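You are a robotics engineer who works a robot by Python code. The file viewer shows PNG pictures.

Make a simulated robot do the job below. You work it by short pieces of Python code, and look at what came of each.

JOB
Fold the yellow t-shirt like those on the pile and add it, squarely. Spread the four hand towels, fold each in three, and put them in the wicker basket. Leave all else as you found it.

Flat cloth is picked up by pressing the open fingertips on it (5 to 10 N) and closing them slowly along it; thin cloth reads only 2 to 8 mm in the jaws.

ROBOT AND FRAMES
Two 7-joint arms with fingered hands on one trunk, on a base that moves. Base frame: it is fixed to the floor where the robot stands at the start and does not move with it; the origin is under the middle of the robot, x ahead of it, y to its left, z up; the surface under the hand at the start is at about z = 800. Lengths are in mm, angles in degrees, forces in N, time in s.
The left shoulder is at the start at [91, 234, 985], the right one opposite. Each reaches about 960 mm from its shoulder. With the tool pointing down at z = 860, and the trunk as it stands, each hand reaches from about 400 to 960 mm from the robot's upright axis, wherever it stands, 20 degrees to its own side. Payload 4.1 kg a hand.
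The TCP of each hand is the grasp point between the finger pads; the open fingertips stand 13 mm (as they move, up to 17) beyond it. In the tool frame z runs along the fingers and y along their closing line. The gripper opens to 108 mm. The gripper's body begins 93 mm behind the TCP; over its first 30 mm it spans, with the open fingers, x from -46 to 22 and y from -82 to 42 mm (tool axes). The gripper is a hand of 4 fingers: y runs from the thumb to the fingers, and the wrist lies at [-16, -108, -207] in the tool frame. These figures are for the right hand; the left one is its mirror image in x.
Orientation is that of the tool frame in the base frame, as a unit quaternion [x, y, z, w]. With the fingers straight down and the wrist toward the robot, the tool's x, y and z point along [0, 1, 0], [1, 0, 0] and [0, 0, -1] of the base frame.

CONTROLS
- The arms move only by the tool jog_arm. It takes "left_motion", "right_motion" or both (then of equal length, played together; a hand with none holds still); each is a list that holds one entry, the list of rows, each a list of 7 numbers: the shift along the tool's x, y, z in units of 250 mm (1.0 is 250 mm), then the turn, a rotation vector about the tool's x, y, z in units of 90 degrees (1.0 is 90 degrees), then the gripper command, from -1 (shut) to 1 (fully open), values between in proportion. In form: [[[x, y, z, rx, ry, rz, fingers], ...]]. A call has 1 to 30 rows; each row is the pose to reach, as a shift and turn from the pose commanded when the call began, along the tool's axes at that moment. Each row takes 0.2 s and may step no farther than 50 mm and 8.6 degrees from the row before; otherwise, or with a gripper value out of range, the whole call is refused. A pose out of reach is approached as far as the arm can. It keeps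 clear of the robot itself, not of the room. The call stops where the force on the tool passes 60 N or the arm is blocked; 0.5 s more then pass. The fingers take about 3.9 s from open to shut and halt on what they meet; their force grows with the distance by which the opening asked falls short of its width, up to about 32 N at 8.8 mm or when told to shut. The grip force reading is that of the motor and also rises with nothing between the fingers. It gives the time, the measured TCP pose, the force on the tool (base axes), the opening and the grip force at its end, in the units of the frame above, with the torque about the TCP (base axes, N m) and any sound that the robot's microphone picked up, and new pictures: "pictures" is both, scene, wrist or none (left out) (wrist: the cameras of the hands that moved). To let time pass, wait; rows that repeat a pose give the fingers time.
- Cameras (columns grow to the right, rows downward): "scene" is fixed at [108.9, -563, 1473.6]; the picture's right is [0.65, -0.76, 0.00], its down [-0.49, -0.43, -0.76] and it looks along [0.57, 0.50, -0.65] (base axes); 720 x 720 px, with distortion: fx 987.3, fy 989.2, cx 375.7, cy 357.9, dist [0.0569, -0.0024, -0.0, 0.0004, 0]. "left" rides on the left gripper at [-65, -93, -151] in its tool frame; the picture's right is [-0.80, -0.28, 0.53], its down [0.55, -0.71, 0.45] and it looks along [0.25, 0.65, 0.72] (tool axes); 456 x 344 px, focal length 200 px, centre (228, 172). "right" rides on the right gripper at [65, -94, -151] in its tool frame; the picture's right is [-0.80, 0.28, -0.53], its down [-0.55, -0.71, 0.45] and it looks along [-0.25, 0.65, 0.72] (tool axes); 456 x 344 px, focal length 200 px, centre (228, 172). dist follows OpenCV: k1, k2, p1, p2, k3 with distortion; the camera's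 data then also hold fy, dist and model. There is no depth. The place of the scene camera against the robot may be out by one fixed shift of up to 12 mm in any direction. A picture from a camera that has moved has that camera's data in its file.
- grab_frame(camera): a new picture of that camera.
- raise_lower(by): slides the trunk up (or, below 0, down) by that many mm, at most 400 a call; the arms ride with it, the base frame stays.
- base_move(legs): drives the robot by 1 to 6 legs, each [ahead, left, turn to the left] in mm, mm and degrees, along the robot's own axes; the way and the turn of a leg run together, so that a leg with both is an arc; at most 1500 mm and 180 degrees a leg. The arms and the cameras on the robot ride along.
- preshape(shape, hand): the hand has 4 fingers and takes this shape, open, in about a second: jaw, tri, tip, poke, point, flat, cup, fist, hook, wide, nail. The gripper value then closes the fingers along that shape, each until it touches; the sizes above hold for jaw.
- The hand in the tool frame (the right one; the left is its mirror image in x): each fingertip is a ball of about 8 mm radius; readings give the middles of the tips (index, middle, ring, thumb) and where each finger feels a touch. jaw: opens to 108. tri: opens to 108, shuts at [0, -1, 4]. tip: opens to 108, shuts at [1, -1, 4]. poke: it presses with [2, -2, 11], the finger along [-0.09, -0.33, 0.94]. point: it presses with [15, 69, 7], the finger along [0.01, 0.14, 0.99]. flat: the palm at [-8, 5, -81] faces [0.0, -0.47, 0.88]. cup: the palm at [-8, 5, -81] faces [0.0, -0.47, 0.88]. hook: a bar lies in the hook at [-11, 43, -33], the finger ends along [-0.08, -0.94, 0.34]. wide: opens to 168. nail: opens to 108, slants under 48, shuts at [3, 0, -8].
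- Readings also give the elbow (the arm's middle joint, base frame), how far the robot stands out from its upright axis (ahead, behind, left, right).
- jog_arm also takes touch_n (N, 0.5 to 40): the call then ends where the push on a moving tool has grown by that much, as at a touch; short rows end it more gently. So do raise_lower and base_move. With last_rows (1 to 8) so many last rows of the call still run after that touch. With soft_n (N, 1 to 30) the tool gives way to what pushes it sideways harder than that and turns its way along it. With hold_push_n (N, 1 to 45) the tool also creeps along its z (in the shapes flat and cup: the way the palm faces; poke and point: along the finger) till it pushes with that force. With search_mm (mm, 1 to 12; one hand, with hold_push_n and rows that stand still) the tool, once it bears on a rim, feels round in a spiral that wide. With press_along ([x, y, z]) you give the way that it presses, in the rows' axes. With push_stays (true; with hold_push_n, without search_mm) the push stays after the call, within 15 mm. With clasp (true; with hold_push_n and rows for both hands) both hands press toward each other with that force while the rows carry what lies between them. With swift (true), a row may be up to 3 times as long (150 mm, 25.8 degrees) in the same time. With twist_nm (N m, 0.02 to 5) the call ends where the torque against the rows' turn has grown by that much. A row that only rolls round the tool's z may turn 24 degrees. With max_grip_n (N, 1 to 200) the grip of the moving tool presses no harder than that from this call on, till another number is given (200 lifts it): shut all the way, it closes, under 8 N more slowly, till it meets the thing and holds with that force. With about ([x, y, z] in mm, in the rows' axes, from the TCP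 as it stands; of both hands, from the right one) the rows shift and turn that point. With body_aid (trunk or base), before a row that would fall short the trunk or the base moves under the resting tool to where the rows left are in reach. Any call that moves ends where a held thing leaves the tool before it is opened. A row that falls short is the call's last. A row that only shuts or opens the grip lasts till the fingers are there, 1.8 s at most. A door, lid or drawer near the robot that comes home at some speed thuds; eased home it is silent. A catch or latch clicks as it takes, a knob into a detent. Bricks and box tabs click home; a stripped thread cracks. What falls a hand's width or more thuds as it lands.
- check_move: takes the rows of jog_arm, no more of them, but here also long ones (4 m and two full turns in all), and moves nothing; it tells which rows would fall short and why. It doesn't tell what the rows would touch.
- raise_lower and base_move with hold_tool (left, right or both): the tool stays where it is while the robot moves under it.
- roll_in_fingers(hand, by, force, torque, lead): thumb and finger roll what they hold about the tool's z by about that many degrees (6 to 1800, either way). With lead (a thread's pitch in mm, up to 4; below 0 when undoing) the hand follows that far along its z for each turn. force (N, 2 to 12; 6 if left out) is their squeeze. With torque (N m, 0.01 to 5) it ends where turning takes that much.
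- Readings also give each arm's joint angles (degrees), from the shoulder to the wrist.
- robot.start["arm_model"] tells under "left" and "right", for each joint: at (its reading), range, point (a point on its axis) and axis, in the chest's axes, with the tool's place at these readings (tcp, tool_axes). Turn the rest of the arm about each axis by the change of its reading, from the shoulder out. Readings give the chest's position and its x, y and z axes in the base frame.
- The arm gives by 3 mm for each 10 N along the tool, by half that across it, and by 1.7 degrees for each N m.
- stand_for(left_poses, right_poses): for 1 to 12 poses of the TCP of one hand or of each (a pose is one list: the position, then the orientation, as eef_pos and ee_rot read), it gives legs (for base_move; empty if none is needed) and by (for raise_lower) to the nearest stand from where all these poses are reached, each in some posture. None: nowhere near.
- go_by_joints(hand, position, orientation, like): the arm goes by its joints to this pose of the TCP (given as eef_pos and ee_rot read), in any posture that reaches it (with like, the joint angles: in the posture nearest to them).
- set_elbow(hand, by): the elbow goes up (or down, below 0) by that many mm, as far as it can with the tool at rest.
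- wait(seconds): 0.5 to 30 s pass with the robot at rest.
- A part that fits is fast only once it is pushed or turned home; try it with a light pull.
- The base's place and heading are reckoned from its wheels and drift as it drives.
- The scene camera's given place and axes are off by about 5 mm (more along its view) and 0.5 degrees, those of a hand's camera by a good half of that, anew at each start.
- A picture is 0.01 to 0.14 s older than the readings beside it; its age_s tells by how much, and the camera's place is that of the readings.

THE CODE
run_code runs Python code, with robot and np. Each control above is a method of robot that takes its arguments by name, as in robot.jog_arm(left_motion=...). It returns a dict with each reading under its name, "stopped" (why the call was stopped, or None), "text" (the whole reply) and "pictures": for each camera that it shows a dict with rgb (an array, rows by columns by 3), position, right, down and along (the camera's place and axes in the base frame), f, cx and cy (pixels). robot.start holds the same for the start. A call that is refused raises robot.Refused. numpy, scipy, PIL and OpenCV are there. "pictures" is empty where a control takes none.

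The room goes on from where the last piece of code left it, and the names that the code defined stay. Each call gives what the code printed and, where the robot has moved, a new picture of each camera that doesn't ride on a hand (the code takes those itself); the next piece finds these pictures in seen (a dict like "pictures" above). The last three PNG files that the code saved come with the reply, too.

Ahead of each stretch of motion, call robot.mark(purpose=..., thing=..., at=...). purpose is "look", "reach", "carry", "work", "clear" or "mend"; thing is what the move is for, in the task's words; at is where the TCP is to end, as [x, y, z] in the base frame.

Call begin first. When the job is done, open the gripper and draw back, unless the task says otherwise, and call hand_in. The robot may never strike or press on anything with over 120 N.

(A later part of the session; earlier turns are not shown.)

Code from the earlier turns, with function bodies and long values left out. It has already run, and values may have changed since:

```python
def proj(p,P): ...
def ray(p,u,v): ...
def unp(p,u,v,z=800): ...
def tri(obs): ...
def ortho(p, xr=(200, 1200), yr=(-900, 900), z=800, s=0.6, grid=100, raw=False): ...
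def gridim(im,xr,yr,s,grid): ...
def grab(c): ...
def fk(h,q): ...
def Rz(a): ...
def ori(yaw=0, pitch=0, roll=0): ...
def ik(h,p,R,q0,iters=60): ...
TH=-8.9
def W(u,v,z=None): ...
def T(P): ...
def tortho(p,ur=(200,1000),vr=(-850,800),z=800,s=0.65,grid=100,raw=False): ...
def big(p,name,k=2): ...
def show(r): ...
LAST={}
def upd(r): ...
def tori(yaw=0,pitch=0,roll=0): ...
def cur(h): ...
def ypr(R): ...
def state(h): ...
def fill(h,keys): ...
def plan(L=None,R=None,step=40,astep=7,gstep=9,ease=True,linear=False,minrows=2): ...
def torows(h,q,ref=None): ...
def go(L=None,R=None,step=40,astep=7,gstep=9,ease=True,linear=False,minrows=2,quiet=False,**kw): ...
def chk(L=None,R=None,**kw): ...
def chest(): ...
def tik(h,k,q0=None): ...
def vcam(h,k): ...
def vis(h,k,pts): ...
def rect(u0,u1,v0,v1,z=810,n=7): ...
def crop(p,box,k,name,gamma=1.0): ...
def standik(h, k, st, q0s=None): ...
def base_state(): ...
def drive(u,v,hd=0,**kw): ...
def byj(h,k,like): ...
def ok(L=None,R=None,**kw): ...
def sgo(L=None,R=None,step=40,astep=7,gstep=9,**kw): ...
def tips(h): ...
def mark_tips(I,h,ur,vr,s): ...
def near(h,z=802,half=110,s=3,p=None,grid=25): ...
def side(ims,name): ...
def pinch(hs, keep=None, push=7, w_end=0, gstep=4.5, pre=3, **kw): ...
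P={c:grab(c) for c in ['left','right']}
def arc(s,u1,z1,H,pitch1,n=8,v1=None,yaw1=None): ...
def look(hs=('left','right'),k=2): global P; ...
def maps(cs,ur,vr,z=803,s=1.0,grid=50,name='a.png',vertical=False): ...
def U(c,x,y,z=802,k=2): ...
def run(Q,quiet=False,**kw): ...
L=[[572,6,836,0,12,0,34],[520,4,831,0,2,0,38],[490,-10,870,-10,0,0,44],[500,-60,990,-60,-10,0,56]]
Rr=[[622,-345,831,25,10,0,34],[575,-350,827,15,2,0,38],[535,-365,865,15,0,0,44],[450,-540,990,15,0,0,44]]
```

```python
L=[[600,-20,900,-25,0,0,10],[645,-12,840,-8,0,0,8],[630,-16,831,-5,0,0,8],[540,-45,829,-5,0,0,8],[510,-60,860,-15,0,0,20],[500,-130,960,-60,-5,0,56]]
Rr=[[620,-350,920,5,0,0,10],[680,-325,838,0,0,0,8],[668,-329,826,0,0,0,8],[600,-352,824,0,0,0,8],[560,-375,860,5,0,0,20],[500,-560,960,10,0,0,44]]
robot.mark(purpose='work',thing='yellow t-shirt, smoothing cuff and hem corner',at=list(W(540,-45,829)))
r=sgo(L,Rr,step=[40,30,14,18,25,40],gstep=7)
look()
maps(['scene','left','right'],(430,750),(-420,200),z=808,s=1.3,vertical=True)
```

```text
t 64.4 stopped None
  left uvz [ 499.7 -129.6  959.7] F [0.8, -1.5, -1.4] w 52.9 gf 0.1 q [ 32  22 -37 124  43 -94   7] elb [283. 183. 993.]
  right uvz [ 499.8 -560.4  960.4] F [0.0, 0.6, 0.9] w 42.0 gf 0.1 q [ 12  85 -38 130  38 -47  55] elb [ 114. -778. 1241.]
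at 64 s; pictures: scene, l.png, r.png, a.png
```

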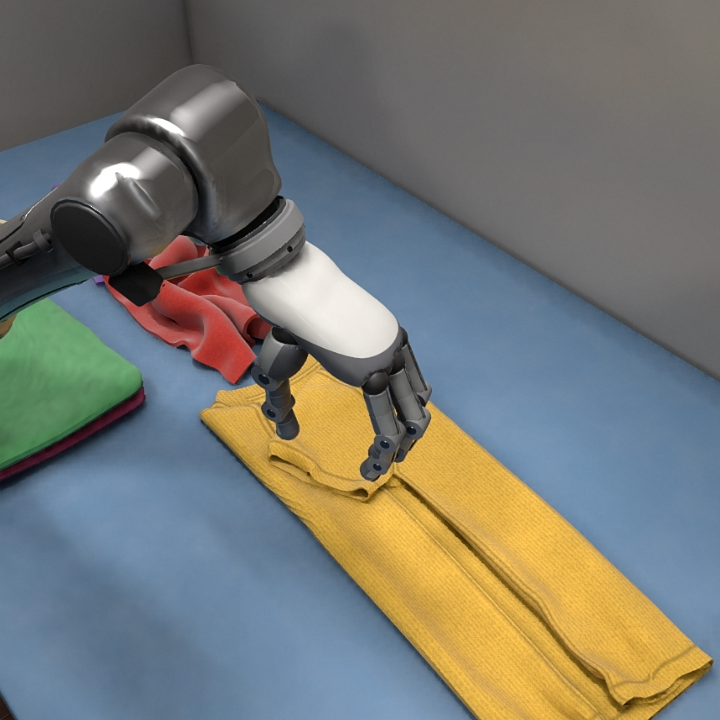

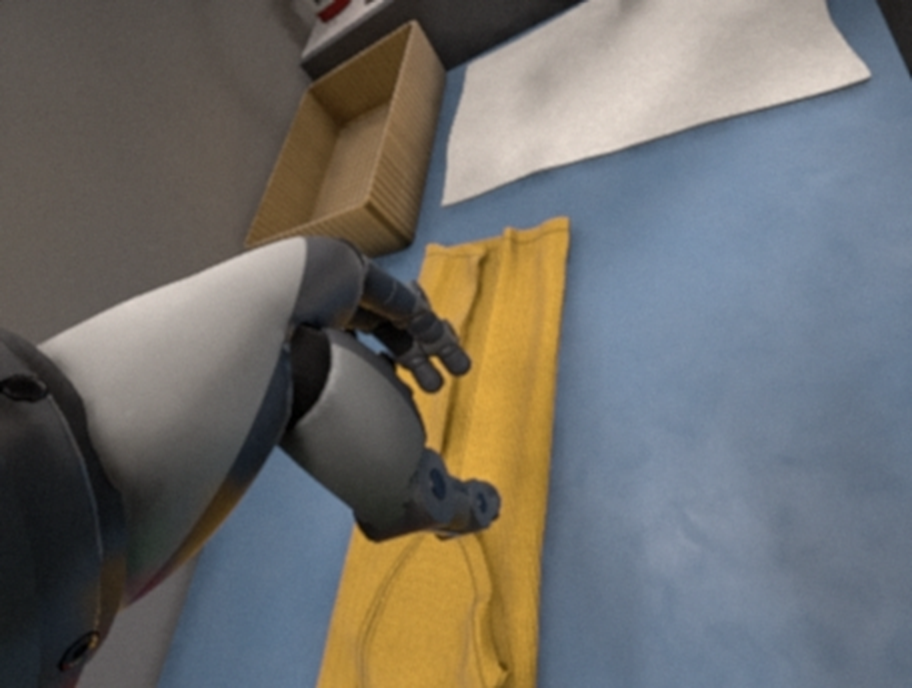

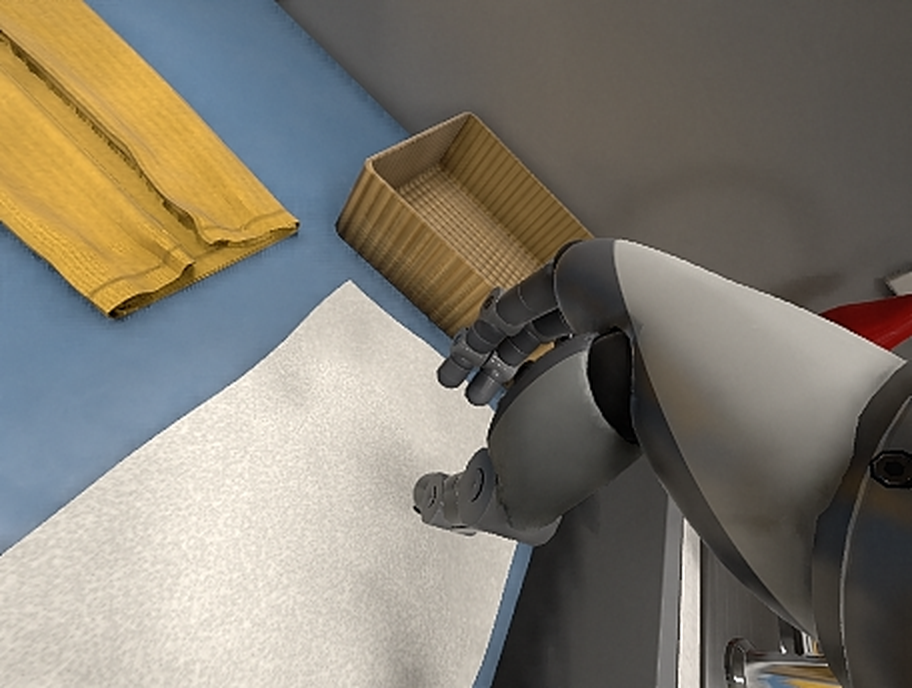

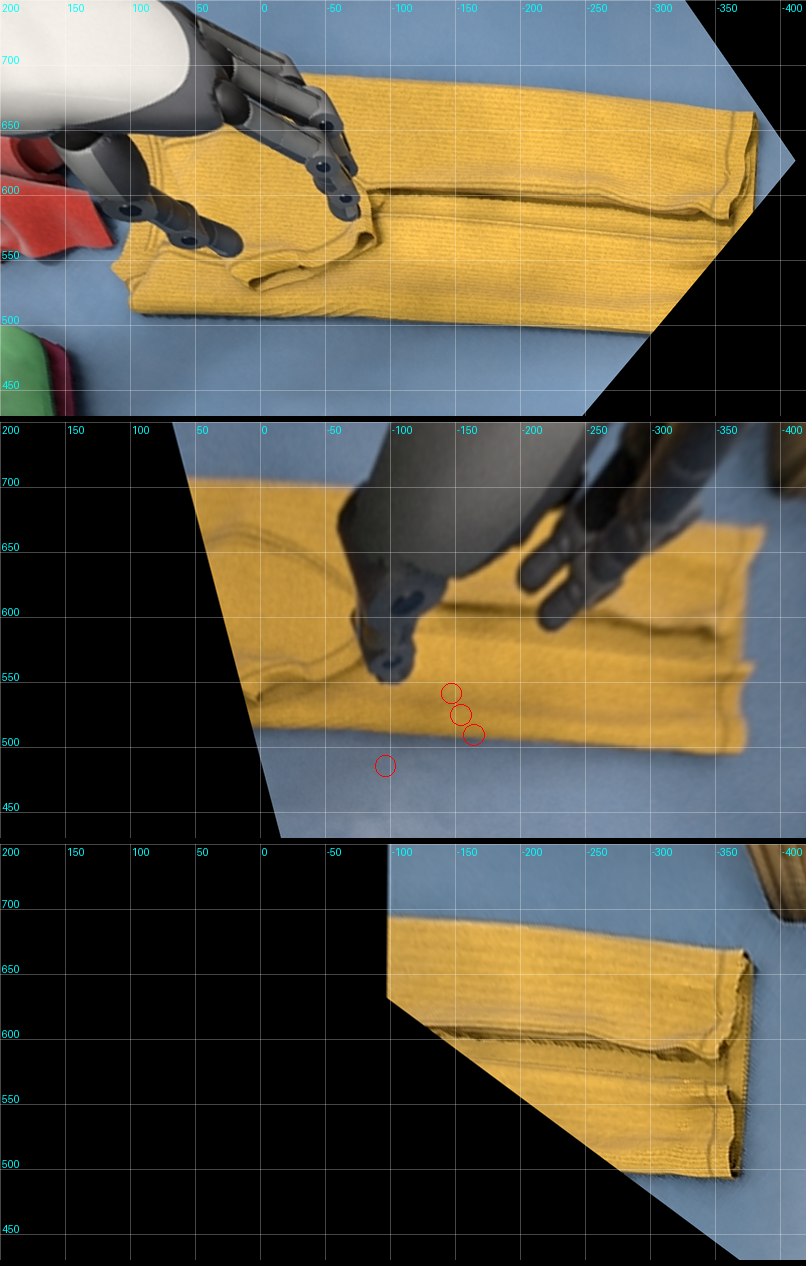

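```python
def simpath(h,keys,st,q0):
    cp=W(st[0]+4,st[1],st[3]); cR=Rz(TH+st[2]); q=np.array(q0,float); out=[]
    keys=np.array(keys,float)
    for i in range(len(keys)):
        subs=[keys[0]] if i==0 else [keys[i-1]+(keys[i]-keys[i-1])*f for f in (.25,.5,.75,1)]
        for k in subs: q,e=ik(h,cR.T@(W(*k[:3])-cp),cR.T@tori(*k[3:6]),q,40)
        print('  ',h,keys[i].astype(int),q.round().astype(int),round(e),T(cR@fk(h,q)[2][3]+cp).round())
qs=[40,45,-40,100,40,-70,30]
for st in [(0,0,0,1283),(0,40,0,1283)]:
    print(st)
    simpath('left',[[515,-345,813,-93,2,0],[530,-130,1020,-93,10,0],[545,70,840,-93,20,0]],st,qs)
    simpath('right',[[645,-345,813,87,2,0],[660,-130,1020,87,-10,0],[675,70,840,87,-20,0]],st,qs)
for st in [(0,40,0,1283),(0,120,0,1330)]:
    print('carry',st)
    simpath('right',[[595,-110,813,-93,0,0],[595,50,1080,-93,0,0],[480,250,1130,0,0,0],[385,370,1080,94,0,0],[398,165,865,94,20,0]],st,[40,20,-40,90,-40,-70,130])
    simpath('left',[[595,-110,813,-93,0,0],[595,50,1080,-93,0,0],[480,250,1130,-180,0,0],[385,370,1080,-266,0,0],[398,165,865,-266,20,0]],st,qs)
    simpath('left',[[595,-110,813,87,0,0],[595,50,1080,87,0,0],[480,250,1130,0,0,0],[385,370,1080,-86,0,0],[398,165,865,-86,-20,0]],st,[40,20,-40,90,-40,-70,130])
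    simpath('right',[[595,-110,813,87,0,0],[595,50,1080,87,0,0],[480,250,1130,180,0,0],[385,370,1080,274,0,0],[398,165,865,274,-20,0]],st,qs)
```

```text
(0, 0, 0, 1283)
   left [ 515 -345  813  -93    2    0] [ 62 -15 -71  49  71 -45 -26] 0 [ 367.   56. 1100.]
   left [ 530 -130 1020  -93   10    0] [ 60  26 -57 109  75 -59 -10] 0 [ 428.  324. 1134.]
   left [545  70 840 -93  20   0] [ 36  43 -50  99 100 -50 -58] 0 [ 310.  456. 1065.]
   right [ 645 -345  813   87    2    0] [ 42  49 -43  67 103 -71 -79] 0 [ 327. -480. 1117.]
   right [ 660 -130 1020   87  -10    0] [ 63  45 -52  94  90 -77 -31] 0 [ 412. -424. 1207.]
   right [675  70 840  87 -20   0] [ 67   8 -68  55  75 -67 -31] 0 [ 439. -187. 1142.]
(0, 40, 0, 1283)
   left [ 515 -345  813  -93    2    0] [ 74 -20 -88  40  94 -33 -27] 10 [ 367.   54. 1149.]
   left [ 530 -130 1020  -93   10    0] [ 86  30 -88 105  86 -28  -1] 0 [ 472.  334. 1293.]
   left [545  70 840 -93  20   0] [ 54  45 -76  98 116 -31 -62] 0 [ 377.  484. 1145.]
   right [ 645 -345  813   87    2    0] [ 42  49 -41  60 104 -74 -85] 0 [ 328. -442. 1122.]
   right [ 660 -130 1020   87  -10    0] [ 61  48 -50  94  92 -78 -35] 0 [ 398. -406. 1208.]
   right [675  70 840  87 -20   0] [ 64  14 -67  62  74 -68 -31] 0 [ 439. -189. 1135.]
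carry (0, 40, 0, 1283)
   right [ 595 -110  813  -93    0    0] [  29  -14  -11   69  -41 -112  107] 0 [265. -84. 969.]
   right [ 595   50 1080  -93    0    0] [  36  -20  -24   88  -51 -112   96] 129 [ 282.  -33. 1003.]
   right [ 480  250 1130    0    0    0] [  45  -20  -49  104  -13 -112   57] 57 [ 308.  -13. 1035.]
   right [ 385  370 1080   94    0    0] [ 56 -20 -47  97  44 -95   1] 0 [ 344.   -2. 1081.]
   right [398 165 865  94  20   0] [ 17  13 -47 117  53 -67 -31] 0 [ 212. -257.  930.]
   left [ 595 -110  813  -93    0    0] [ 57  10 -67  72  75 -53 -33] 0 [ 411.  265. 1083.]
   left [ 595   50 1080  -93    0    0] [ 66  40 -50 106  92 -72 -21] 0 [ 430.  435. 1209.]
   left [ 480  250 1130 -180    0    0] [  74   58  -54  112  132 -112  -99] 0 [ 393.  514. 1304.]
   left [ 385  370 1080 -266    0    0] [  92   69  -93  141  105 -112 -169] 56 [ 355.  540. 1393.]
   left [ 398  165  865 -266   20    0] [ 109   -5 -134  113  117  -70 -157] 0 [ 427.   90. 1350.]
   left [ 595 -110  813   87    0    0] [  77  -20 -100   34   77  -96  159] 13 [ 369.   52. 1157.]
   left [ 595   50 1080   87    0    0] [ 122   16 -118   93  119  -83  167] 0 [ 420.  178. 1486.]
   left [ 480  250 1130    0    0    0] [ 135   67 -144  141   60  -41  103] 49 [ 287.  491. 1560.]
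   left [ 385  370 1080  -86    0    0] [ 131  106 -141  138  128  -45  -58] 0 [ 124.  635. 1431.]
   left [398 165 865 -86 -20   0] [  82   51 -121  134   42  -39   32] 0 [ 421.  474. 1297.]
   right [ 595 -110  813   87    0    0] [ 41  44 -55  94  85 -57 -45] 0 [ 332. -415. 1092.]
   right [ 595   50 1080   87    0    0] [ 65  38 -50 107  86 -71 -12] 0 [ 432. -344. 1203.]
   right [ 480  250 1130  180    0    0] [  91   -2  -52   64  115 -110  -88] 0 [ 446.  -42. 1287.]
   right [ 385  370 1080  274    0    0] [ 113  -20  -75   64  107 -112 -169] 32 [ 351.   91. 1351.]
   right [398 165 865 274 -20   0] [  87    6 -102  109   82  -81 -153] 0 [ 462. -103. 1249.]
carry (0, 120, 0, 1330)
   right [ 595 -110  813  -93    0    0] [  26    2  -23   72  -21 -111  114] 0 [ 266. -104.  997.]
   right [ 595   50 1080  -93    0    0] [  33  -20  -14   89  -56 -112   89] 91 [ 271.   40. 1038.]
   right [ 480  250 1130    0    0    0] [  30  -20  -47  113  -27 -112   42] 39 [ 245.   50. 1028.]
   right [ 385  370 1080   94    0    0] [  37  -19  -44  109   35 -106  -11] 0 [ 280.   52. 1051.]
   right [398 165 865  94  20   0] [  5  10 -32 117  58 -78 -50] 0 [ 133. -170.  955.]
   left [ 595 -110  813  -93    0    0] [ 61  -7 -68  43  82 -47 -45] 0 [ 391.  227. 1141.]
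   left [ 595   50 1080  -93    0    0] [ 68  31 -58  99  86 -66 -18] 0 [ 448.  454. 1241.]
   left [ 480  250 1130 -180    0    0] [  69   44  -51  110  124 -112  -91] 0 [ 427.  532. 1286.]
   left [ 385  370 1080 -266    0    0] [ 131   29 -142  141  110  -55 -169] 33 [ 390.  337. 1601.]
   left [ 398  165  865 -266   20    0] [ 106  -19 -136   94  127  -72 -165] 0 [ 384.  103. 1347.]
   left [ 595 -110  813   87    0    0] [ 71 -20 -95  37  67 -89 164] 68 [ 361.  140. 1177.]
   left [ 595   50 1080   87    0    0] [ 113    5 -111   78  115  -91  169] 0 [ 432.  206. 1457.]
   left [ 480  250 1130    0    0    0] [ 130   48 -144  141   41  -43  134] 35 [ 362.  462. 1609.]
   left [ 385  370 1080  -86    0    0] [ 109   90 -143  128  -39   25   96] 0 [ 224.  691. 1482.]
   left [398 165 865 -86 -20   0] [ 102   17 -144  102  -68    1  169] 12 [ 471.  318. 1402.]
   right [ 595 -110  813   87    0    0] [ 38  47 -53  85  92 -56 -61] 0 [ 310. -353. 1135.]
   right [ 595   50 1080   87    0    0] [ 58  47 -51 110  89 -68 -21] 0 [ 393. -325. 1237.]
   right [ 480  250 1130  180    0    0] [  82   10  -56   82  116 -106  -86] 0 [ 468.  -53. 1295.]
   right [ 385  370 1080  274    0    0] [ 106  -17  -82   74  108 -112 -163] 0 [ 379.  144. 1372.]
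   right [398 165 865 274 -20   0] [  81   15 -109  116   72  -78 -152] 0 [ 467.  -89. 1269.]
at 64 s; pictures: none, as the robot has not moved
```

```python
robot.mark(purpose='reach',thing='yellow t-shirt, hem corners',at=list(W(512,-329,830)))
r=drive(-5,-25,0)
L=[[505,-200,920,-85,0,0,46],[512,-327,840,-93,2,0,42]]; Rr=[[590,-380,930,55,0,0,42],[642,-332,840,87,2,0,42]]
print(ok(L,Rr))
```

```text
t 66.3 stopped None
  left uvz [5.207e+02 9.000e-01 9.596e+02] F [0.4, -0.9, 0.2] w 55.4 gf 0.1 q [ 32  22 -37 124  43 -94   7] elb [307. 315. 993.]
  right uvz [ 517.9 -429.7  959.7] F [-0.1, 1.4, -0.1] w 42.6 gf 0.1 q [ 12  85 -38 130  38 -47  55] elb [ 129. -644. 1240.]
base [-2.5000e+00 -2.8300e+01 -3.0000e-01  1.2832e+03]
True
at 66 s; pictures: scene
```

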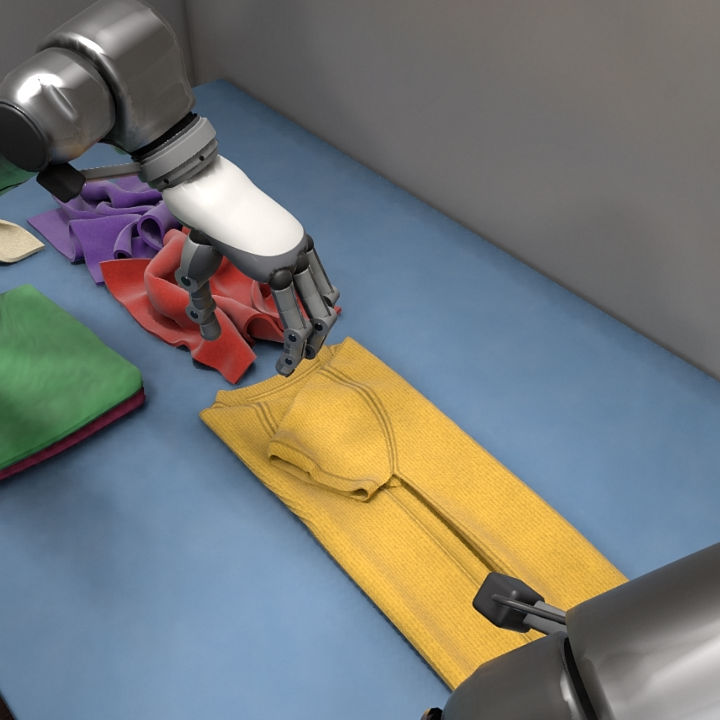

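```python
L=[[510,-170,925,-85,0,0,46],[512,-327,842,-93,2,0,42]]; Rr=[[610,-375,925,68,0,0,42],[640,-332,842,87,2,0,42]]
r=sgo(L,Rr)
look()
side([near('left',z=808),near('right',z=808)],'a.png')
```

```text
t 69.6 stopped None
  left uvz [ 511.8 -326.8  842.1] F [2.7, -0.4, 0.4] w 42.6 gf 0.0 q [ 57  -4 -68  71  61 -53 -16] elb [ 385.  100. 1075.]
  right uvz [ 639.6 -331.2  842.5] F [0.8, 2.3, 0.5] w 41.7 gf 0.1 q [ 45  53 -51  78 106 -64 -70] elb [ 326. -525. 1146.]
at 70 s; pictures: scene, l.png, r.png, a.png
```

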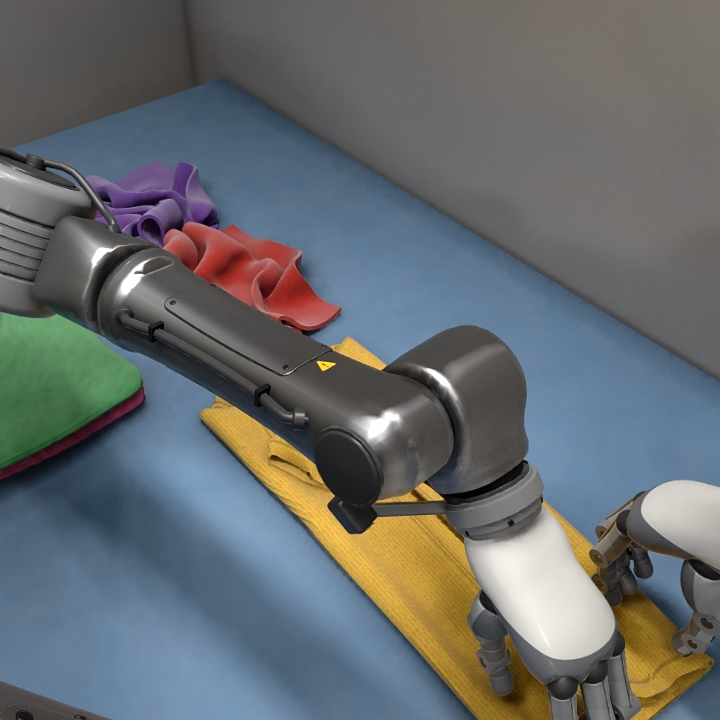

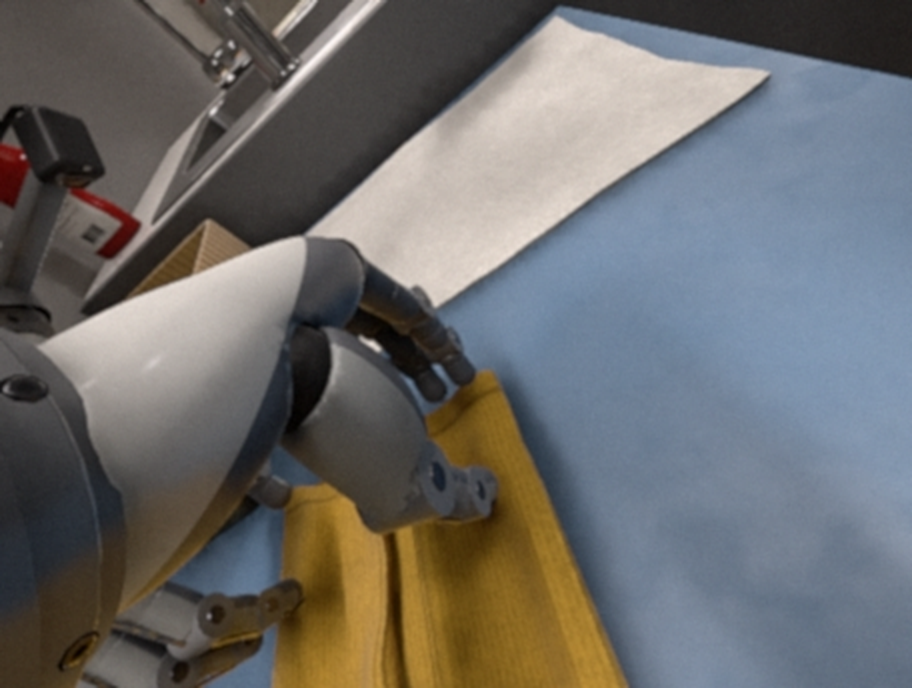

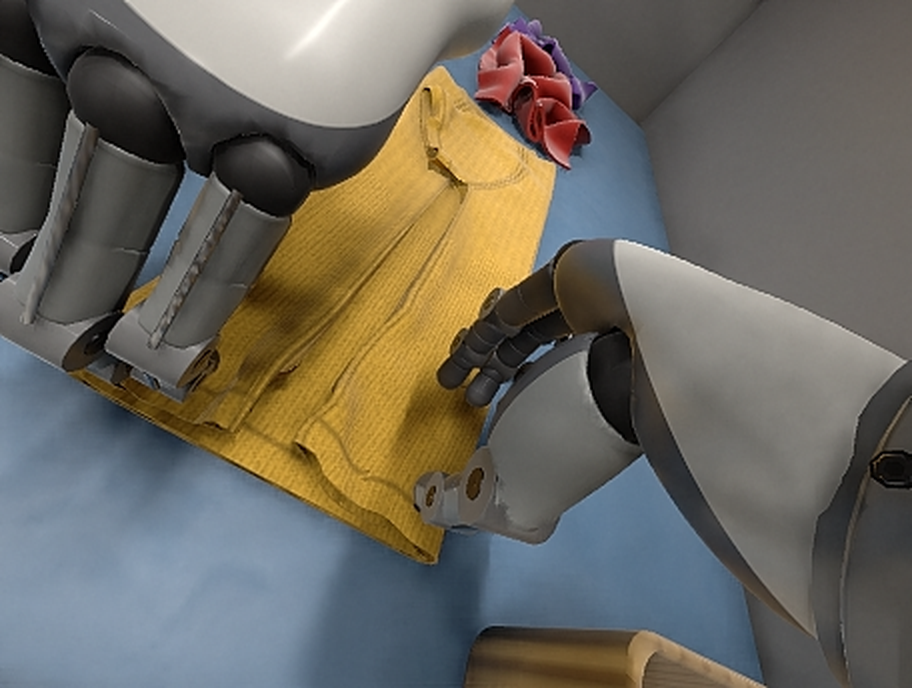

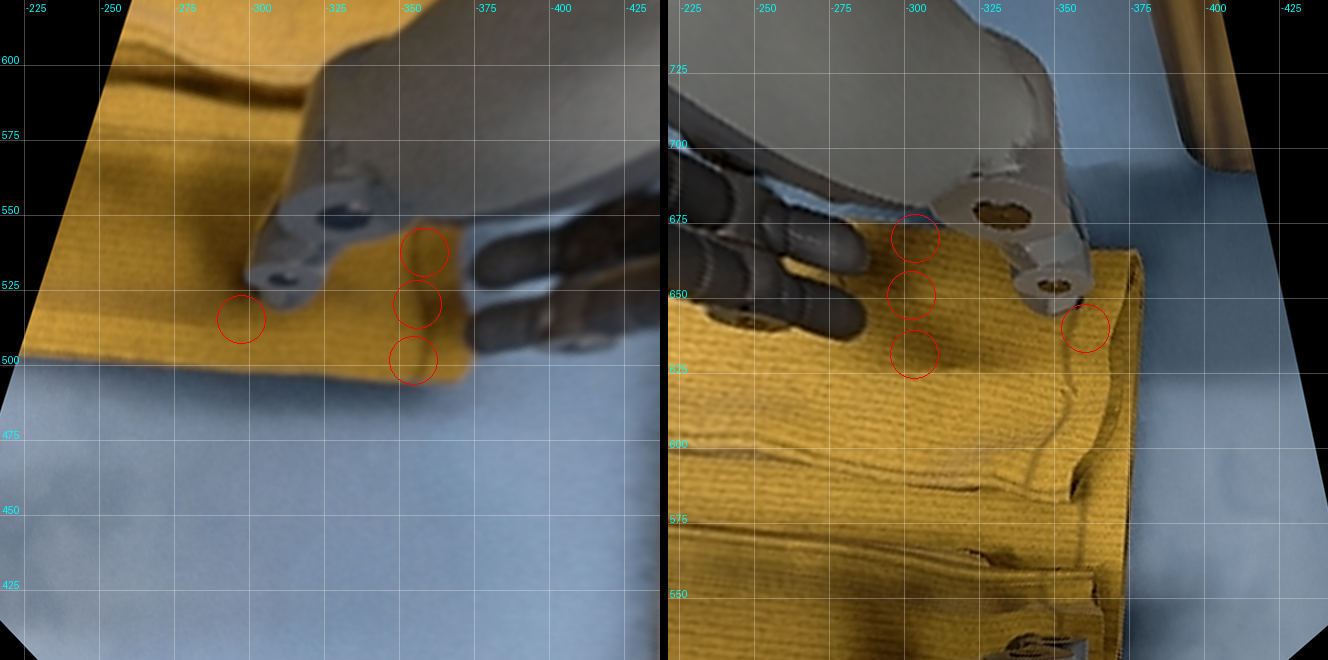

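```python
sgo([[511,-334,822,-93,2,0,42]],[[641,-338,822,87,2,0,42]],step=12,quiet=True)
r=pinch(['left','right'],{'left':-1,'right':1},push=8,max_grip_n=18)
look()
```

```text
t 74.7 stopped None
  left uvz [ 511.2 -317.3  814.1] F [1.3, -3.8, 7.0] w 12.9 gf 17.9 q [ 58  -3 -74  69  65 -46 -17] elb [ 390.  109. 1078.]
  right uvz [ 642.6 -319.9  814.3] F [0.0, -1.7, 8.9] w 13.2 gf 18.1 q [ 44  50 -51  75 104 -62 -72] elb [ 330. -510. 1128.]
['left_fingertips: [[-7.9, 12.9, 4.4], [10.4, 14.2, 2.9], [27.5, 10.2, 0.8], [-1.9, -3.9, 0.9]]', 'right_fingertips: [[9.3, 11.5, 3.1], [-10.1, 13.3, 2.9], [-28.2, 8.8, 0.1], [2.3, -5.4, 0.1]]']
at 75 s; pictures: scene, l.png, r.png
```

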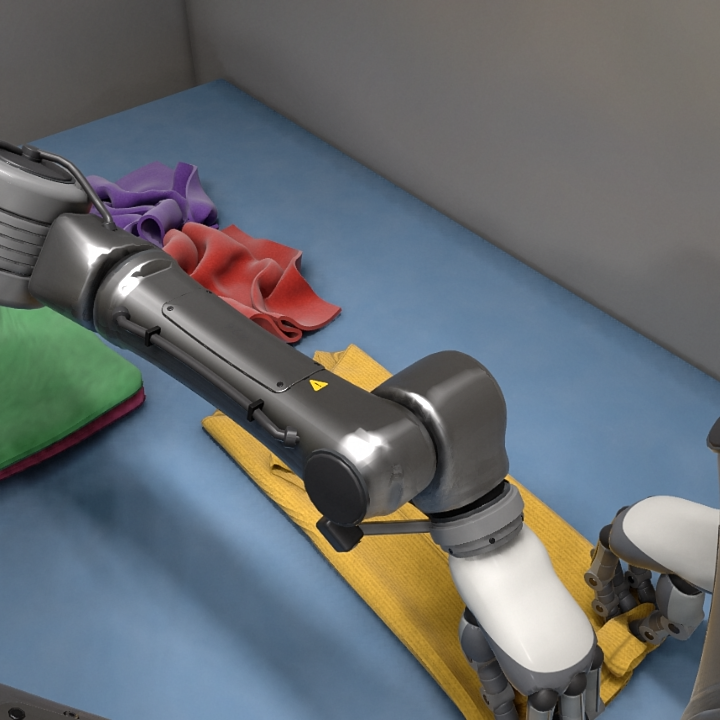

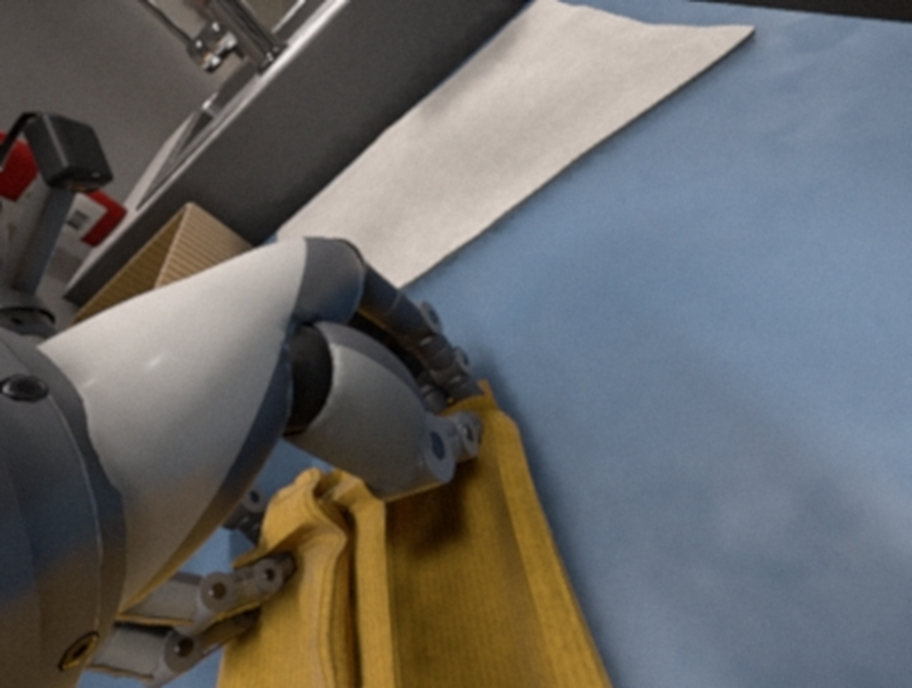

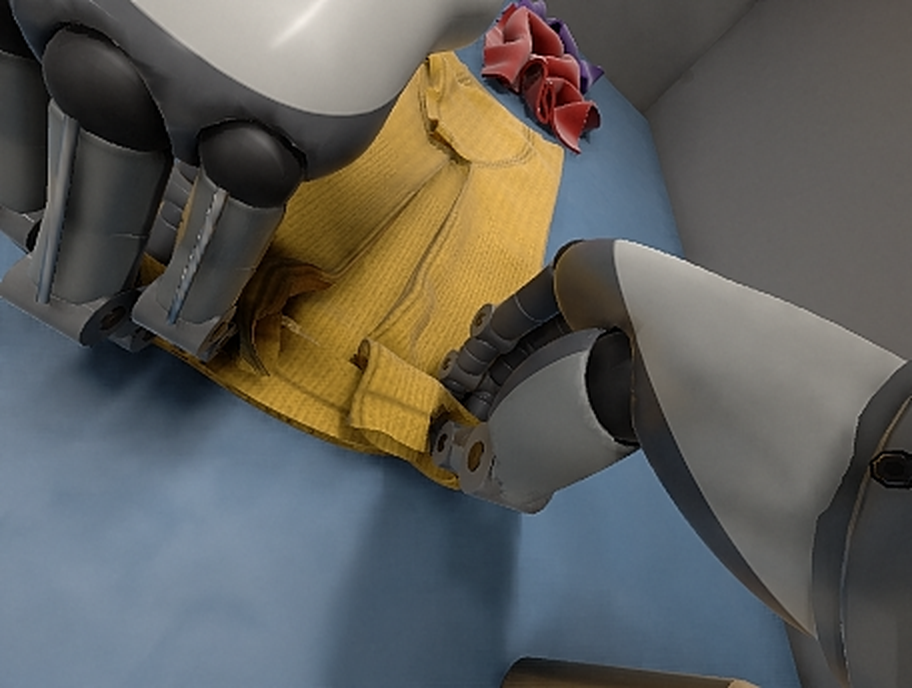

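```python
def arc2(s,e,H,n=8):
    s=np.array(s,float); e=np.array(list(e)+[s[6]]*(7-len(e)),float); ks=[]
    for i in range(1,n+1):
        f=i/n; th=np.pi*f; g=(1-np.cos(th))/2
        k=s+(e-s)*g; k[2]=s[2]+(e[2]-s[2])*f+H*np.sin(th); k[4]=s[4]+(e[4]-s[4])*f; ks.append(list(k))
    return ks
L=arc2(state('left'),[536,30,850,-93,20,0],140); Rr=arc2(state('right'),[668,24,850,87,-20,0],140)
robot.mark(purpose='work',thing='yellow t-shirt, hem folded to the collar',at=list(W(*L[-1][:3])))
r=sgo(L,Rr,step=25)
look()
```

```text
t 80.2 stopped None
  left uvz [536.9  32.3 852.3] F [3.1, -1.4, -2.4] w 6.2 gf 18.2 q [ 38  45 -54 104  99 -47 -54] elb [ 314.  437. 1080.]
  right uvz [666.2  25.7 849.1] F [1.4, 1.7, -0.6] w 3.9 gf 17.9 q [ 68  13 -72  64  78 -66 -27] elb [ 444. -250. 1153.]
at 80 s; pictures: scene, l.png, r.png
```

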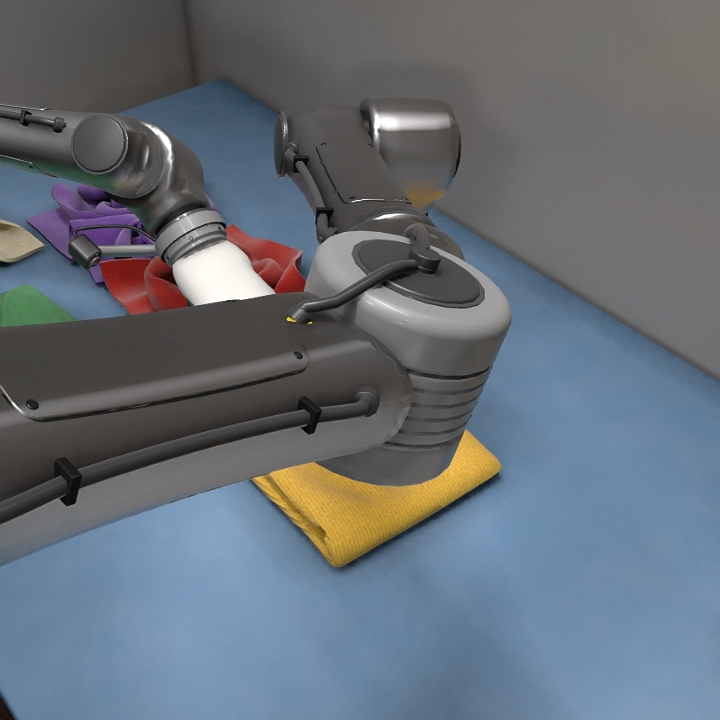

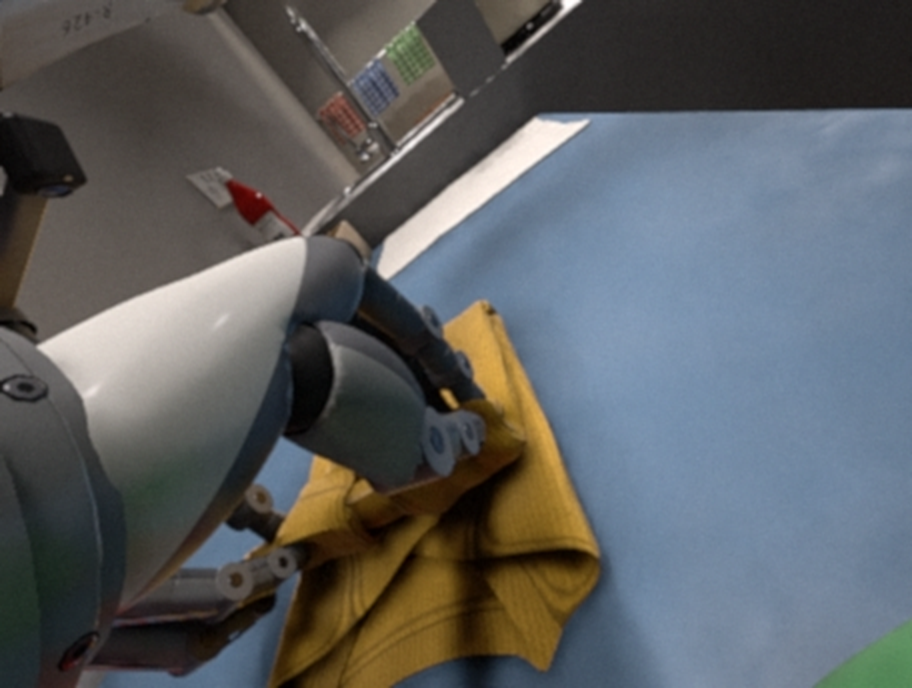

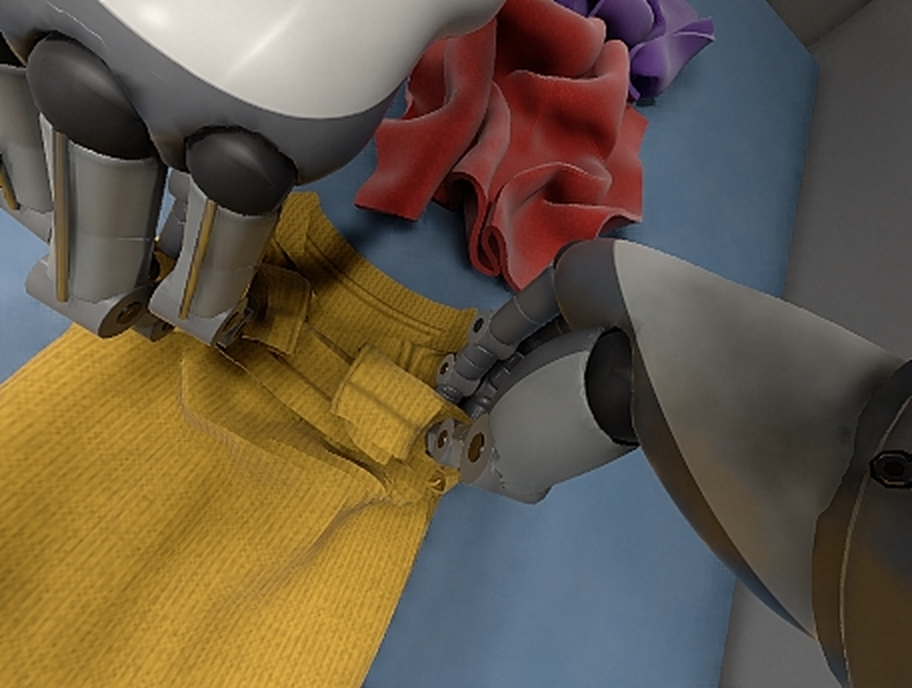

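```python
look(())
print(state('left').round(1),state('right').round(1))
print('fold near',U('scene',337,566,805),'fold far',U('scene',501,467,812),'L fold',U('left',487,302,815))
print('collar tips',U('left',545,670,803),U('right',305,193,803),U('right',478,310,803),'shoulder',U('left',598,560,808))
maps(['scene','left','right'],(460,750),(-200,180),z=815,s=1.2)
```

```text
[ 5.369e+02  3.230e+01  8.523e+02 -9.320e+01  1.960e+01  3.000e-01
  0.000e+00] [ 6.662e+02  2.570e+01  8.491e+02  8.770e+01 -1.990e+01  4.000e-01
  0.000e+00]
fold near [ 501. -128.  805.] fold far [ 681. -142.  812.] L fold [ 507. -135.  815.]
collar tips [550. 112. 803.] [545. 109. 803.] [667. 108. 803.] shoulder [514.  90. 808.]
at 80 s; pictures: a.png
```

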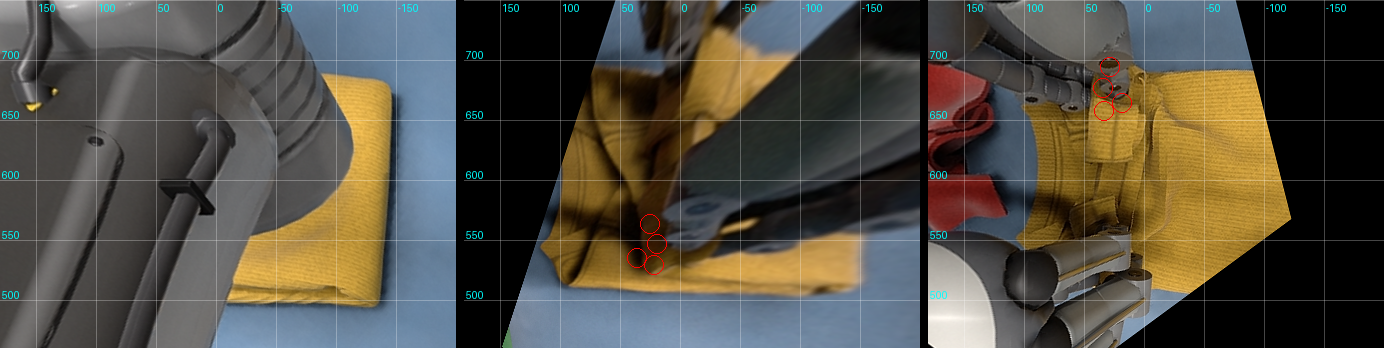

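```python
L=[[537,28,847,-93,10,0,30],[537,22,843,-93,-5,0,50],[538,70,846,-93,-12,0,42],[539,108,850,-93,-12,0,36],[530,135,900,-90,-12,0,40],[480,190,1000,-75,-15,0,60]]
Rr=[[666,22,845,87,-10,0,30],[666,17,841,87,5,0,50],[668,65,844,87,12,0,42],[669,105,848,87,12,0,36],[665,90,900,87,8,0,40],[600,-200,980,80,-10,0,60]]
robot.mark(purpose='clear',thing='yellow t-shirt',at=list(W(*L[-1][:3])))
r=sgo(L,Rr,step=[12,12,16,16,25,40],gstep=7)
look()
maps(['scene','left','right'],(460,750),(-200,180),z=822,s=1.2)
```

```text
t 86.6 stopped None
  left uvz [ 480.6  189.2 1000.2] F [1.5, -2.2, 0.2] w 59.4 gf 0.1 q [ 53  72 -59 135  81 -66  -2] elb [ 293.  531. 1251.]
  right uvz [ 599.  -199.8  981.2] F [-0.7, 2.5, -2.3] w 59.1 gf 0.0 q [ 58  56 -58 110  86 -66 -19] elb [ 359. -522. 1213.]
at 87 s; pictures: scene, l.png, r.png, a.png
```

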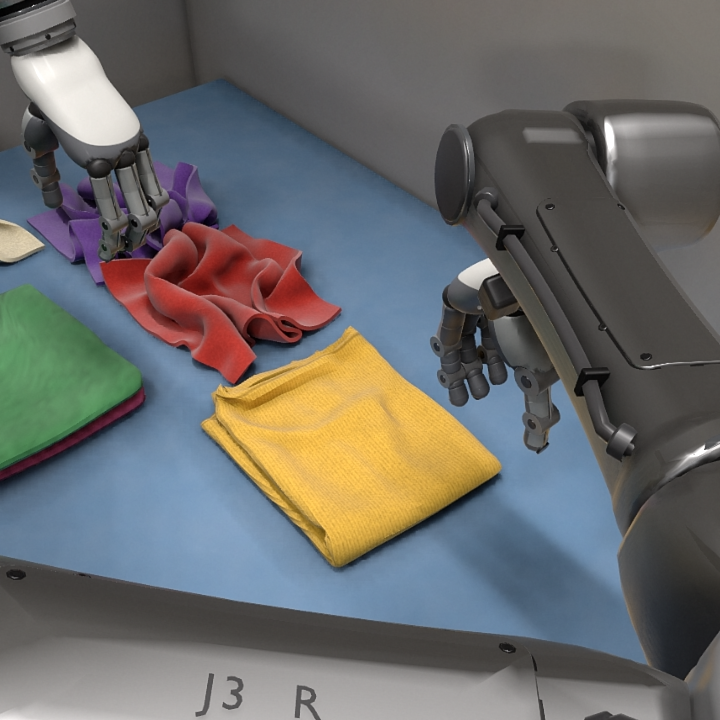

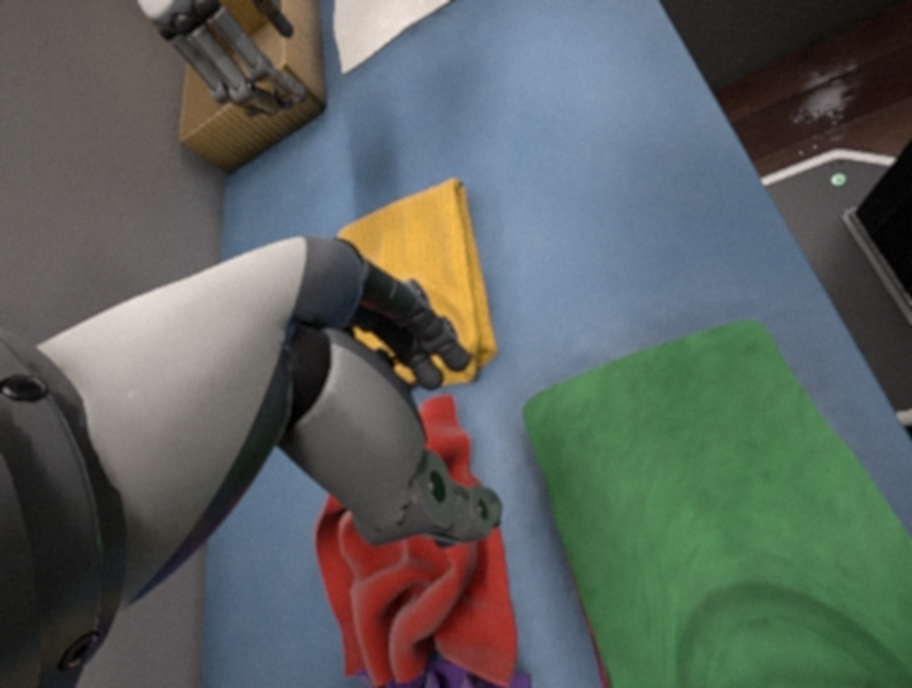

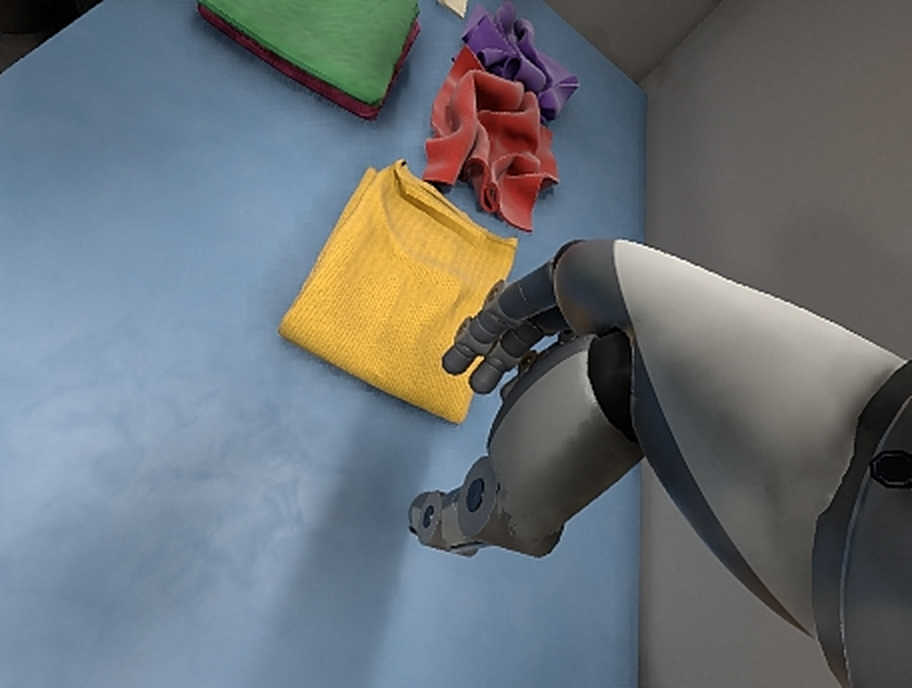

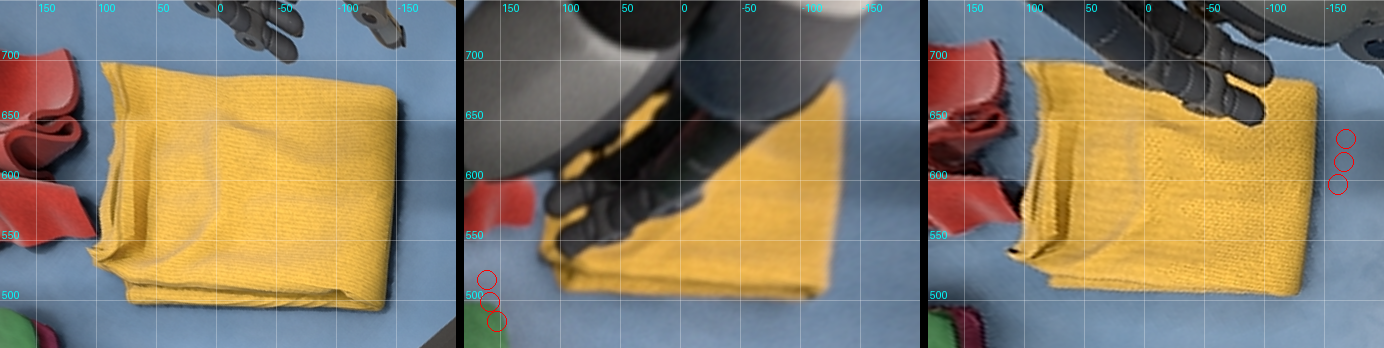

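```python
print(base_state())
for st in [(-2,-28,0,1283),(-2,100,0,1283),(-2,100,0,1380)]:
    print('R2',st)
    simpath('right',[[599,-200,981,80,-10,0],[600,-150,960,0,-30,0],[595,-125,900,-94,-25,0],[595,-115,815,-94,-12,0],[600,-20,1000,-94,-35,0],[600,50,1110,-80,-35,0],[480,250,1130,0,-35,0],[385,370,1090,94,-20,0],[398,165,865,94,20,0]],st,LAST['right_joint angles'])
for st in [(-2,-28,0,1283),(-2,100,0,1330)]:
    print('R1',st)
    simpath('right',[[595,-115,815,86,10,0],[600,-20,1000,86,-10,0],[600,50,1110,100,-30,0],[480,250,1130,180,-35,0],[385,370,1090,274,-35,0],[398,165,865,274,-25,0]],st,LAST['right_joint angles'])
```

```text
[-2.53144537e+00 -2.84339899e+01 -3.30593205e-01  1.28320000e+03]
R2 (-2, -28, 0, 1283)
   right [ 599 -200  981   80  -10    0] [ 58  56 -59 109  87 -66 -20] 0 [ 362. -518. 1213.]
   right [ 600 -150  960    0  -30    0] [ 61  43 -64 104  67 -89  70] 0 [ 408. -444. 1187.]
   right [ 595 -125  900  -94  -25    0] [  51   31  -57  104   57 -110  165] 0 [ 388. -396. 1096.]
   right [ 595 -115  815  -94  -12    0] [  52   22  -69   88   50 -110  165] 0 [ 395. -335. 1076.]
   right [ 600  -20 1000  -94  -35    0] [  58   24  -50  103   65 -112  169] 8 [ 424. -337. 1124.]
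   right [ 600   50 1110  -80  -35    0] [  76   21  -52   97   80 -112  165] 0 [ 467. -285. 1233.]
   right [ 480  250 1130    0  -35    0] [  93   -4  -59   75   81 -103   94] 0 [ 437.  -95. 1291.]
   right [ 385  370 1090   94  -20    0] [ 98 -20 -62  65  80 -80   7] 0 [ 374.   -0. 1285.]
   right [398 165 865  94  20   0] [ 47  22 -82 110  46 -32   3] 0 [ 370. -343. 1046.]
R2 (-2, 100, 0, 1283)
   right [ 599 -200  981   80  -10    0] [ 53  68 -54 105  97 -66 -38] 0 [ 307. -445. 1237.]
   right [ 600 -150  960    0  -30    0] [ 58  58 -63 106  71 -82  59] 0 [ 356. -397. 1216.]
   right [ 595 -125  900  -94  -25    0] [  48   49  -59  109   62 -101  157] 0 [ 350. -369. 1140.]
   right [ 595 -115  815  -94  -12    0] [  49   39  -70   97   51 -104  160] 0 [ 370. -312. 1103.]
   right [ 600  -20 1000  -94  -35    0] [  55   42  -49  112   72 -107  166] 0 [ 391. -324. 1154.]
   right [ 600   50 1110  -80  -35    0] [  70   38  -49  109   84 -112  160] 0 [ 441. -272. 1230.]
   right [ 480  250 1130    0  -35    0] [  83   14  -57  101   84 -108  100] 0 [ 470.  -94. 1263.]
   right [ 385  370 1090   94  -20    0] [ 86  -1 -64  99  77 -86  19] 0 [ 445.    7. 1250.]
   right [398 165 865  94  20   0] [ 39  40 -75 123  58 -33 -13] 0 [ 322. -331. 1059.]
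R2 (-2, 100, 0, 1380)
   right [ 599 -200  981   80  -10    0] [ 47  62 -58  99  91 -60 -42] 0 [ 308. -431. 1285.]
   right [ 600 -150  960    0  -30    0] [ 49  51 -62  99  61 -78  56] 0 [ 345. -379. 1245.]
   right [ 595 -125  900  -94  -25    0] [ 37  38 -53  98  46 -99 148] 0 [ 315. -330. 1150.]
   right [ 595 -115  815  -94  -12    0] [ 39  28 -64  81  36 -98 151] 0 [ 332. -267. 1125.]
   right [ 600  -20 1000  -94  -35    0] [  41   32  -44  106   53 -108  155] 0 [ 349. -288. 1154.]
   right [ 600   50 1110  -80  -35    0] [  57   32  -48  108   68 -112  155] 0 [ 416. -260. 1237.]
   right [ 480  250 1130    0  -35    0] [  73   11  -62  100   72 -104   97] 0 [ 456.  -97. 1287.]
   right [ 385  370 1090   94  -20    0] [ 79  -2 -74  97  70 -79  18] 0 [ 4.360e+02 -1.000e+00  1.296e+03]
   right [398 165 865  94  20   0] [ 44  37 -91 109  56 -16 -14] 0 [ 341. -309. 1159.]
R1 (-2, -28, 0, 1283)
   right [ 595 -115  815   86   10    0] [ 43  42 -59  92  92 -46 -48] 0 [ 343. -466. 1091.]
   right [ 600  -20 1000   86  -10    0] [ 69  36 -65 102  82 -67 -10] 0 [ 441. -390. 1213.]
   right [ 600   50 1110  100  -30    0] [ 90  21 -68  86  93 -88 -18] 0 [ 474. -251. 1317.]
   right [ 480  250 1130  180  -35    0] [101  -4 -66  79  95 -94 -77] 0 [ 427.  -76. 1337.]
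   right [ 385  370 1090  274  -35    0] [ 103  -17  -67   71   91  -93 -166] 0 [ 379.   -5. 1315.]
   right [398 165 865 274 -25   0] [  81    1  -95  100   78  -85 -157] 0 [ 444. -147. 1204.]
R1 (-2, 100, 0, 1330)
   right [ 595 -115  815   86   10    0] [ 38  47 -53  81 107 -52 -72] 0 [ 309. -376. 1138.]
   right [ 600  -20 1000   86  -10    0] [ 62  50 -66 106  86 -62 -23] 0 [ 391. -354. 1255.]
   right [ 600   50 1110  100  -30    0] [ 82  37 -70 101  91 -84 -21] 0 [ 458. -244. 1341.]
   right [ 480  250 1130  180  -35    0] [ 92  14 -71 106  93 -90 -70] 0 [ 471.  -77. 1358.]
   right [ 385  370 1090  274  -35    0] [  93    1  -76  104   88  -89 -154] 0 [ 449.    4. 1338.]
   right [398 165 865 274 -25   0] [  74   17 -103  116   67  -81 -155] 0 [ 455. -134. 1229.]
at 87 s; pictures: none, as the robot has not moved
```

```python
L=[[560,330,1020,-30,-5,0,60],[640,420,1020,10,10,0,60]]; Rr=[[598,-170,930,84,0,0,60],[596,-135,880,86,8,0,60]]
robot.mark(purpose='reach',thing='folded yellow t-shirt',at=list(W(595,-120,815)))
r=sgo(L,Rr)
print(LAST['stands out'])
```

```text
t 89.8 stopped None
  left uvz [ 640.7  420.  1020.7] F [-0.4, -1.7, -0.7] w 59.4 gf 0.1 q [ 29  81 -44 117  32 -54  71] elb [ 195.  574. 1236.]
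  right uvz [ 595.2 -135.1  879.9] F [1.1, 1.5, -0.6] w 59.1 gf 0.1 q [ 47  48 -57 101  91 -50 -40] elb [ 343. -497. 1128.]
[700.0, 290.0, 680.0, 540.0]
at 90 s; pictures: scene
```

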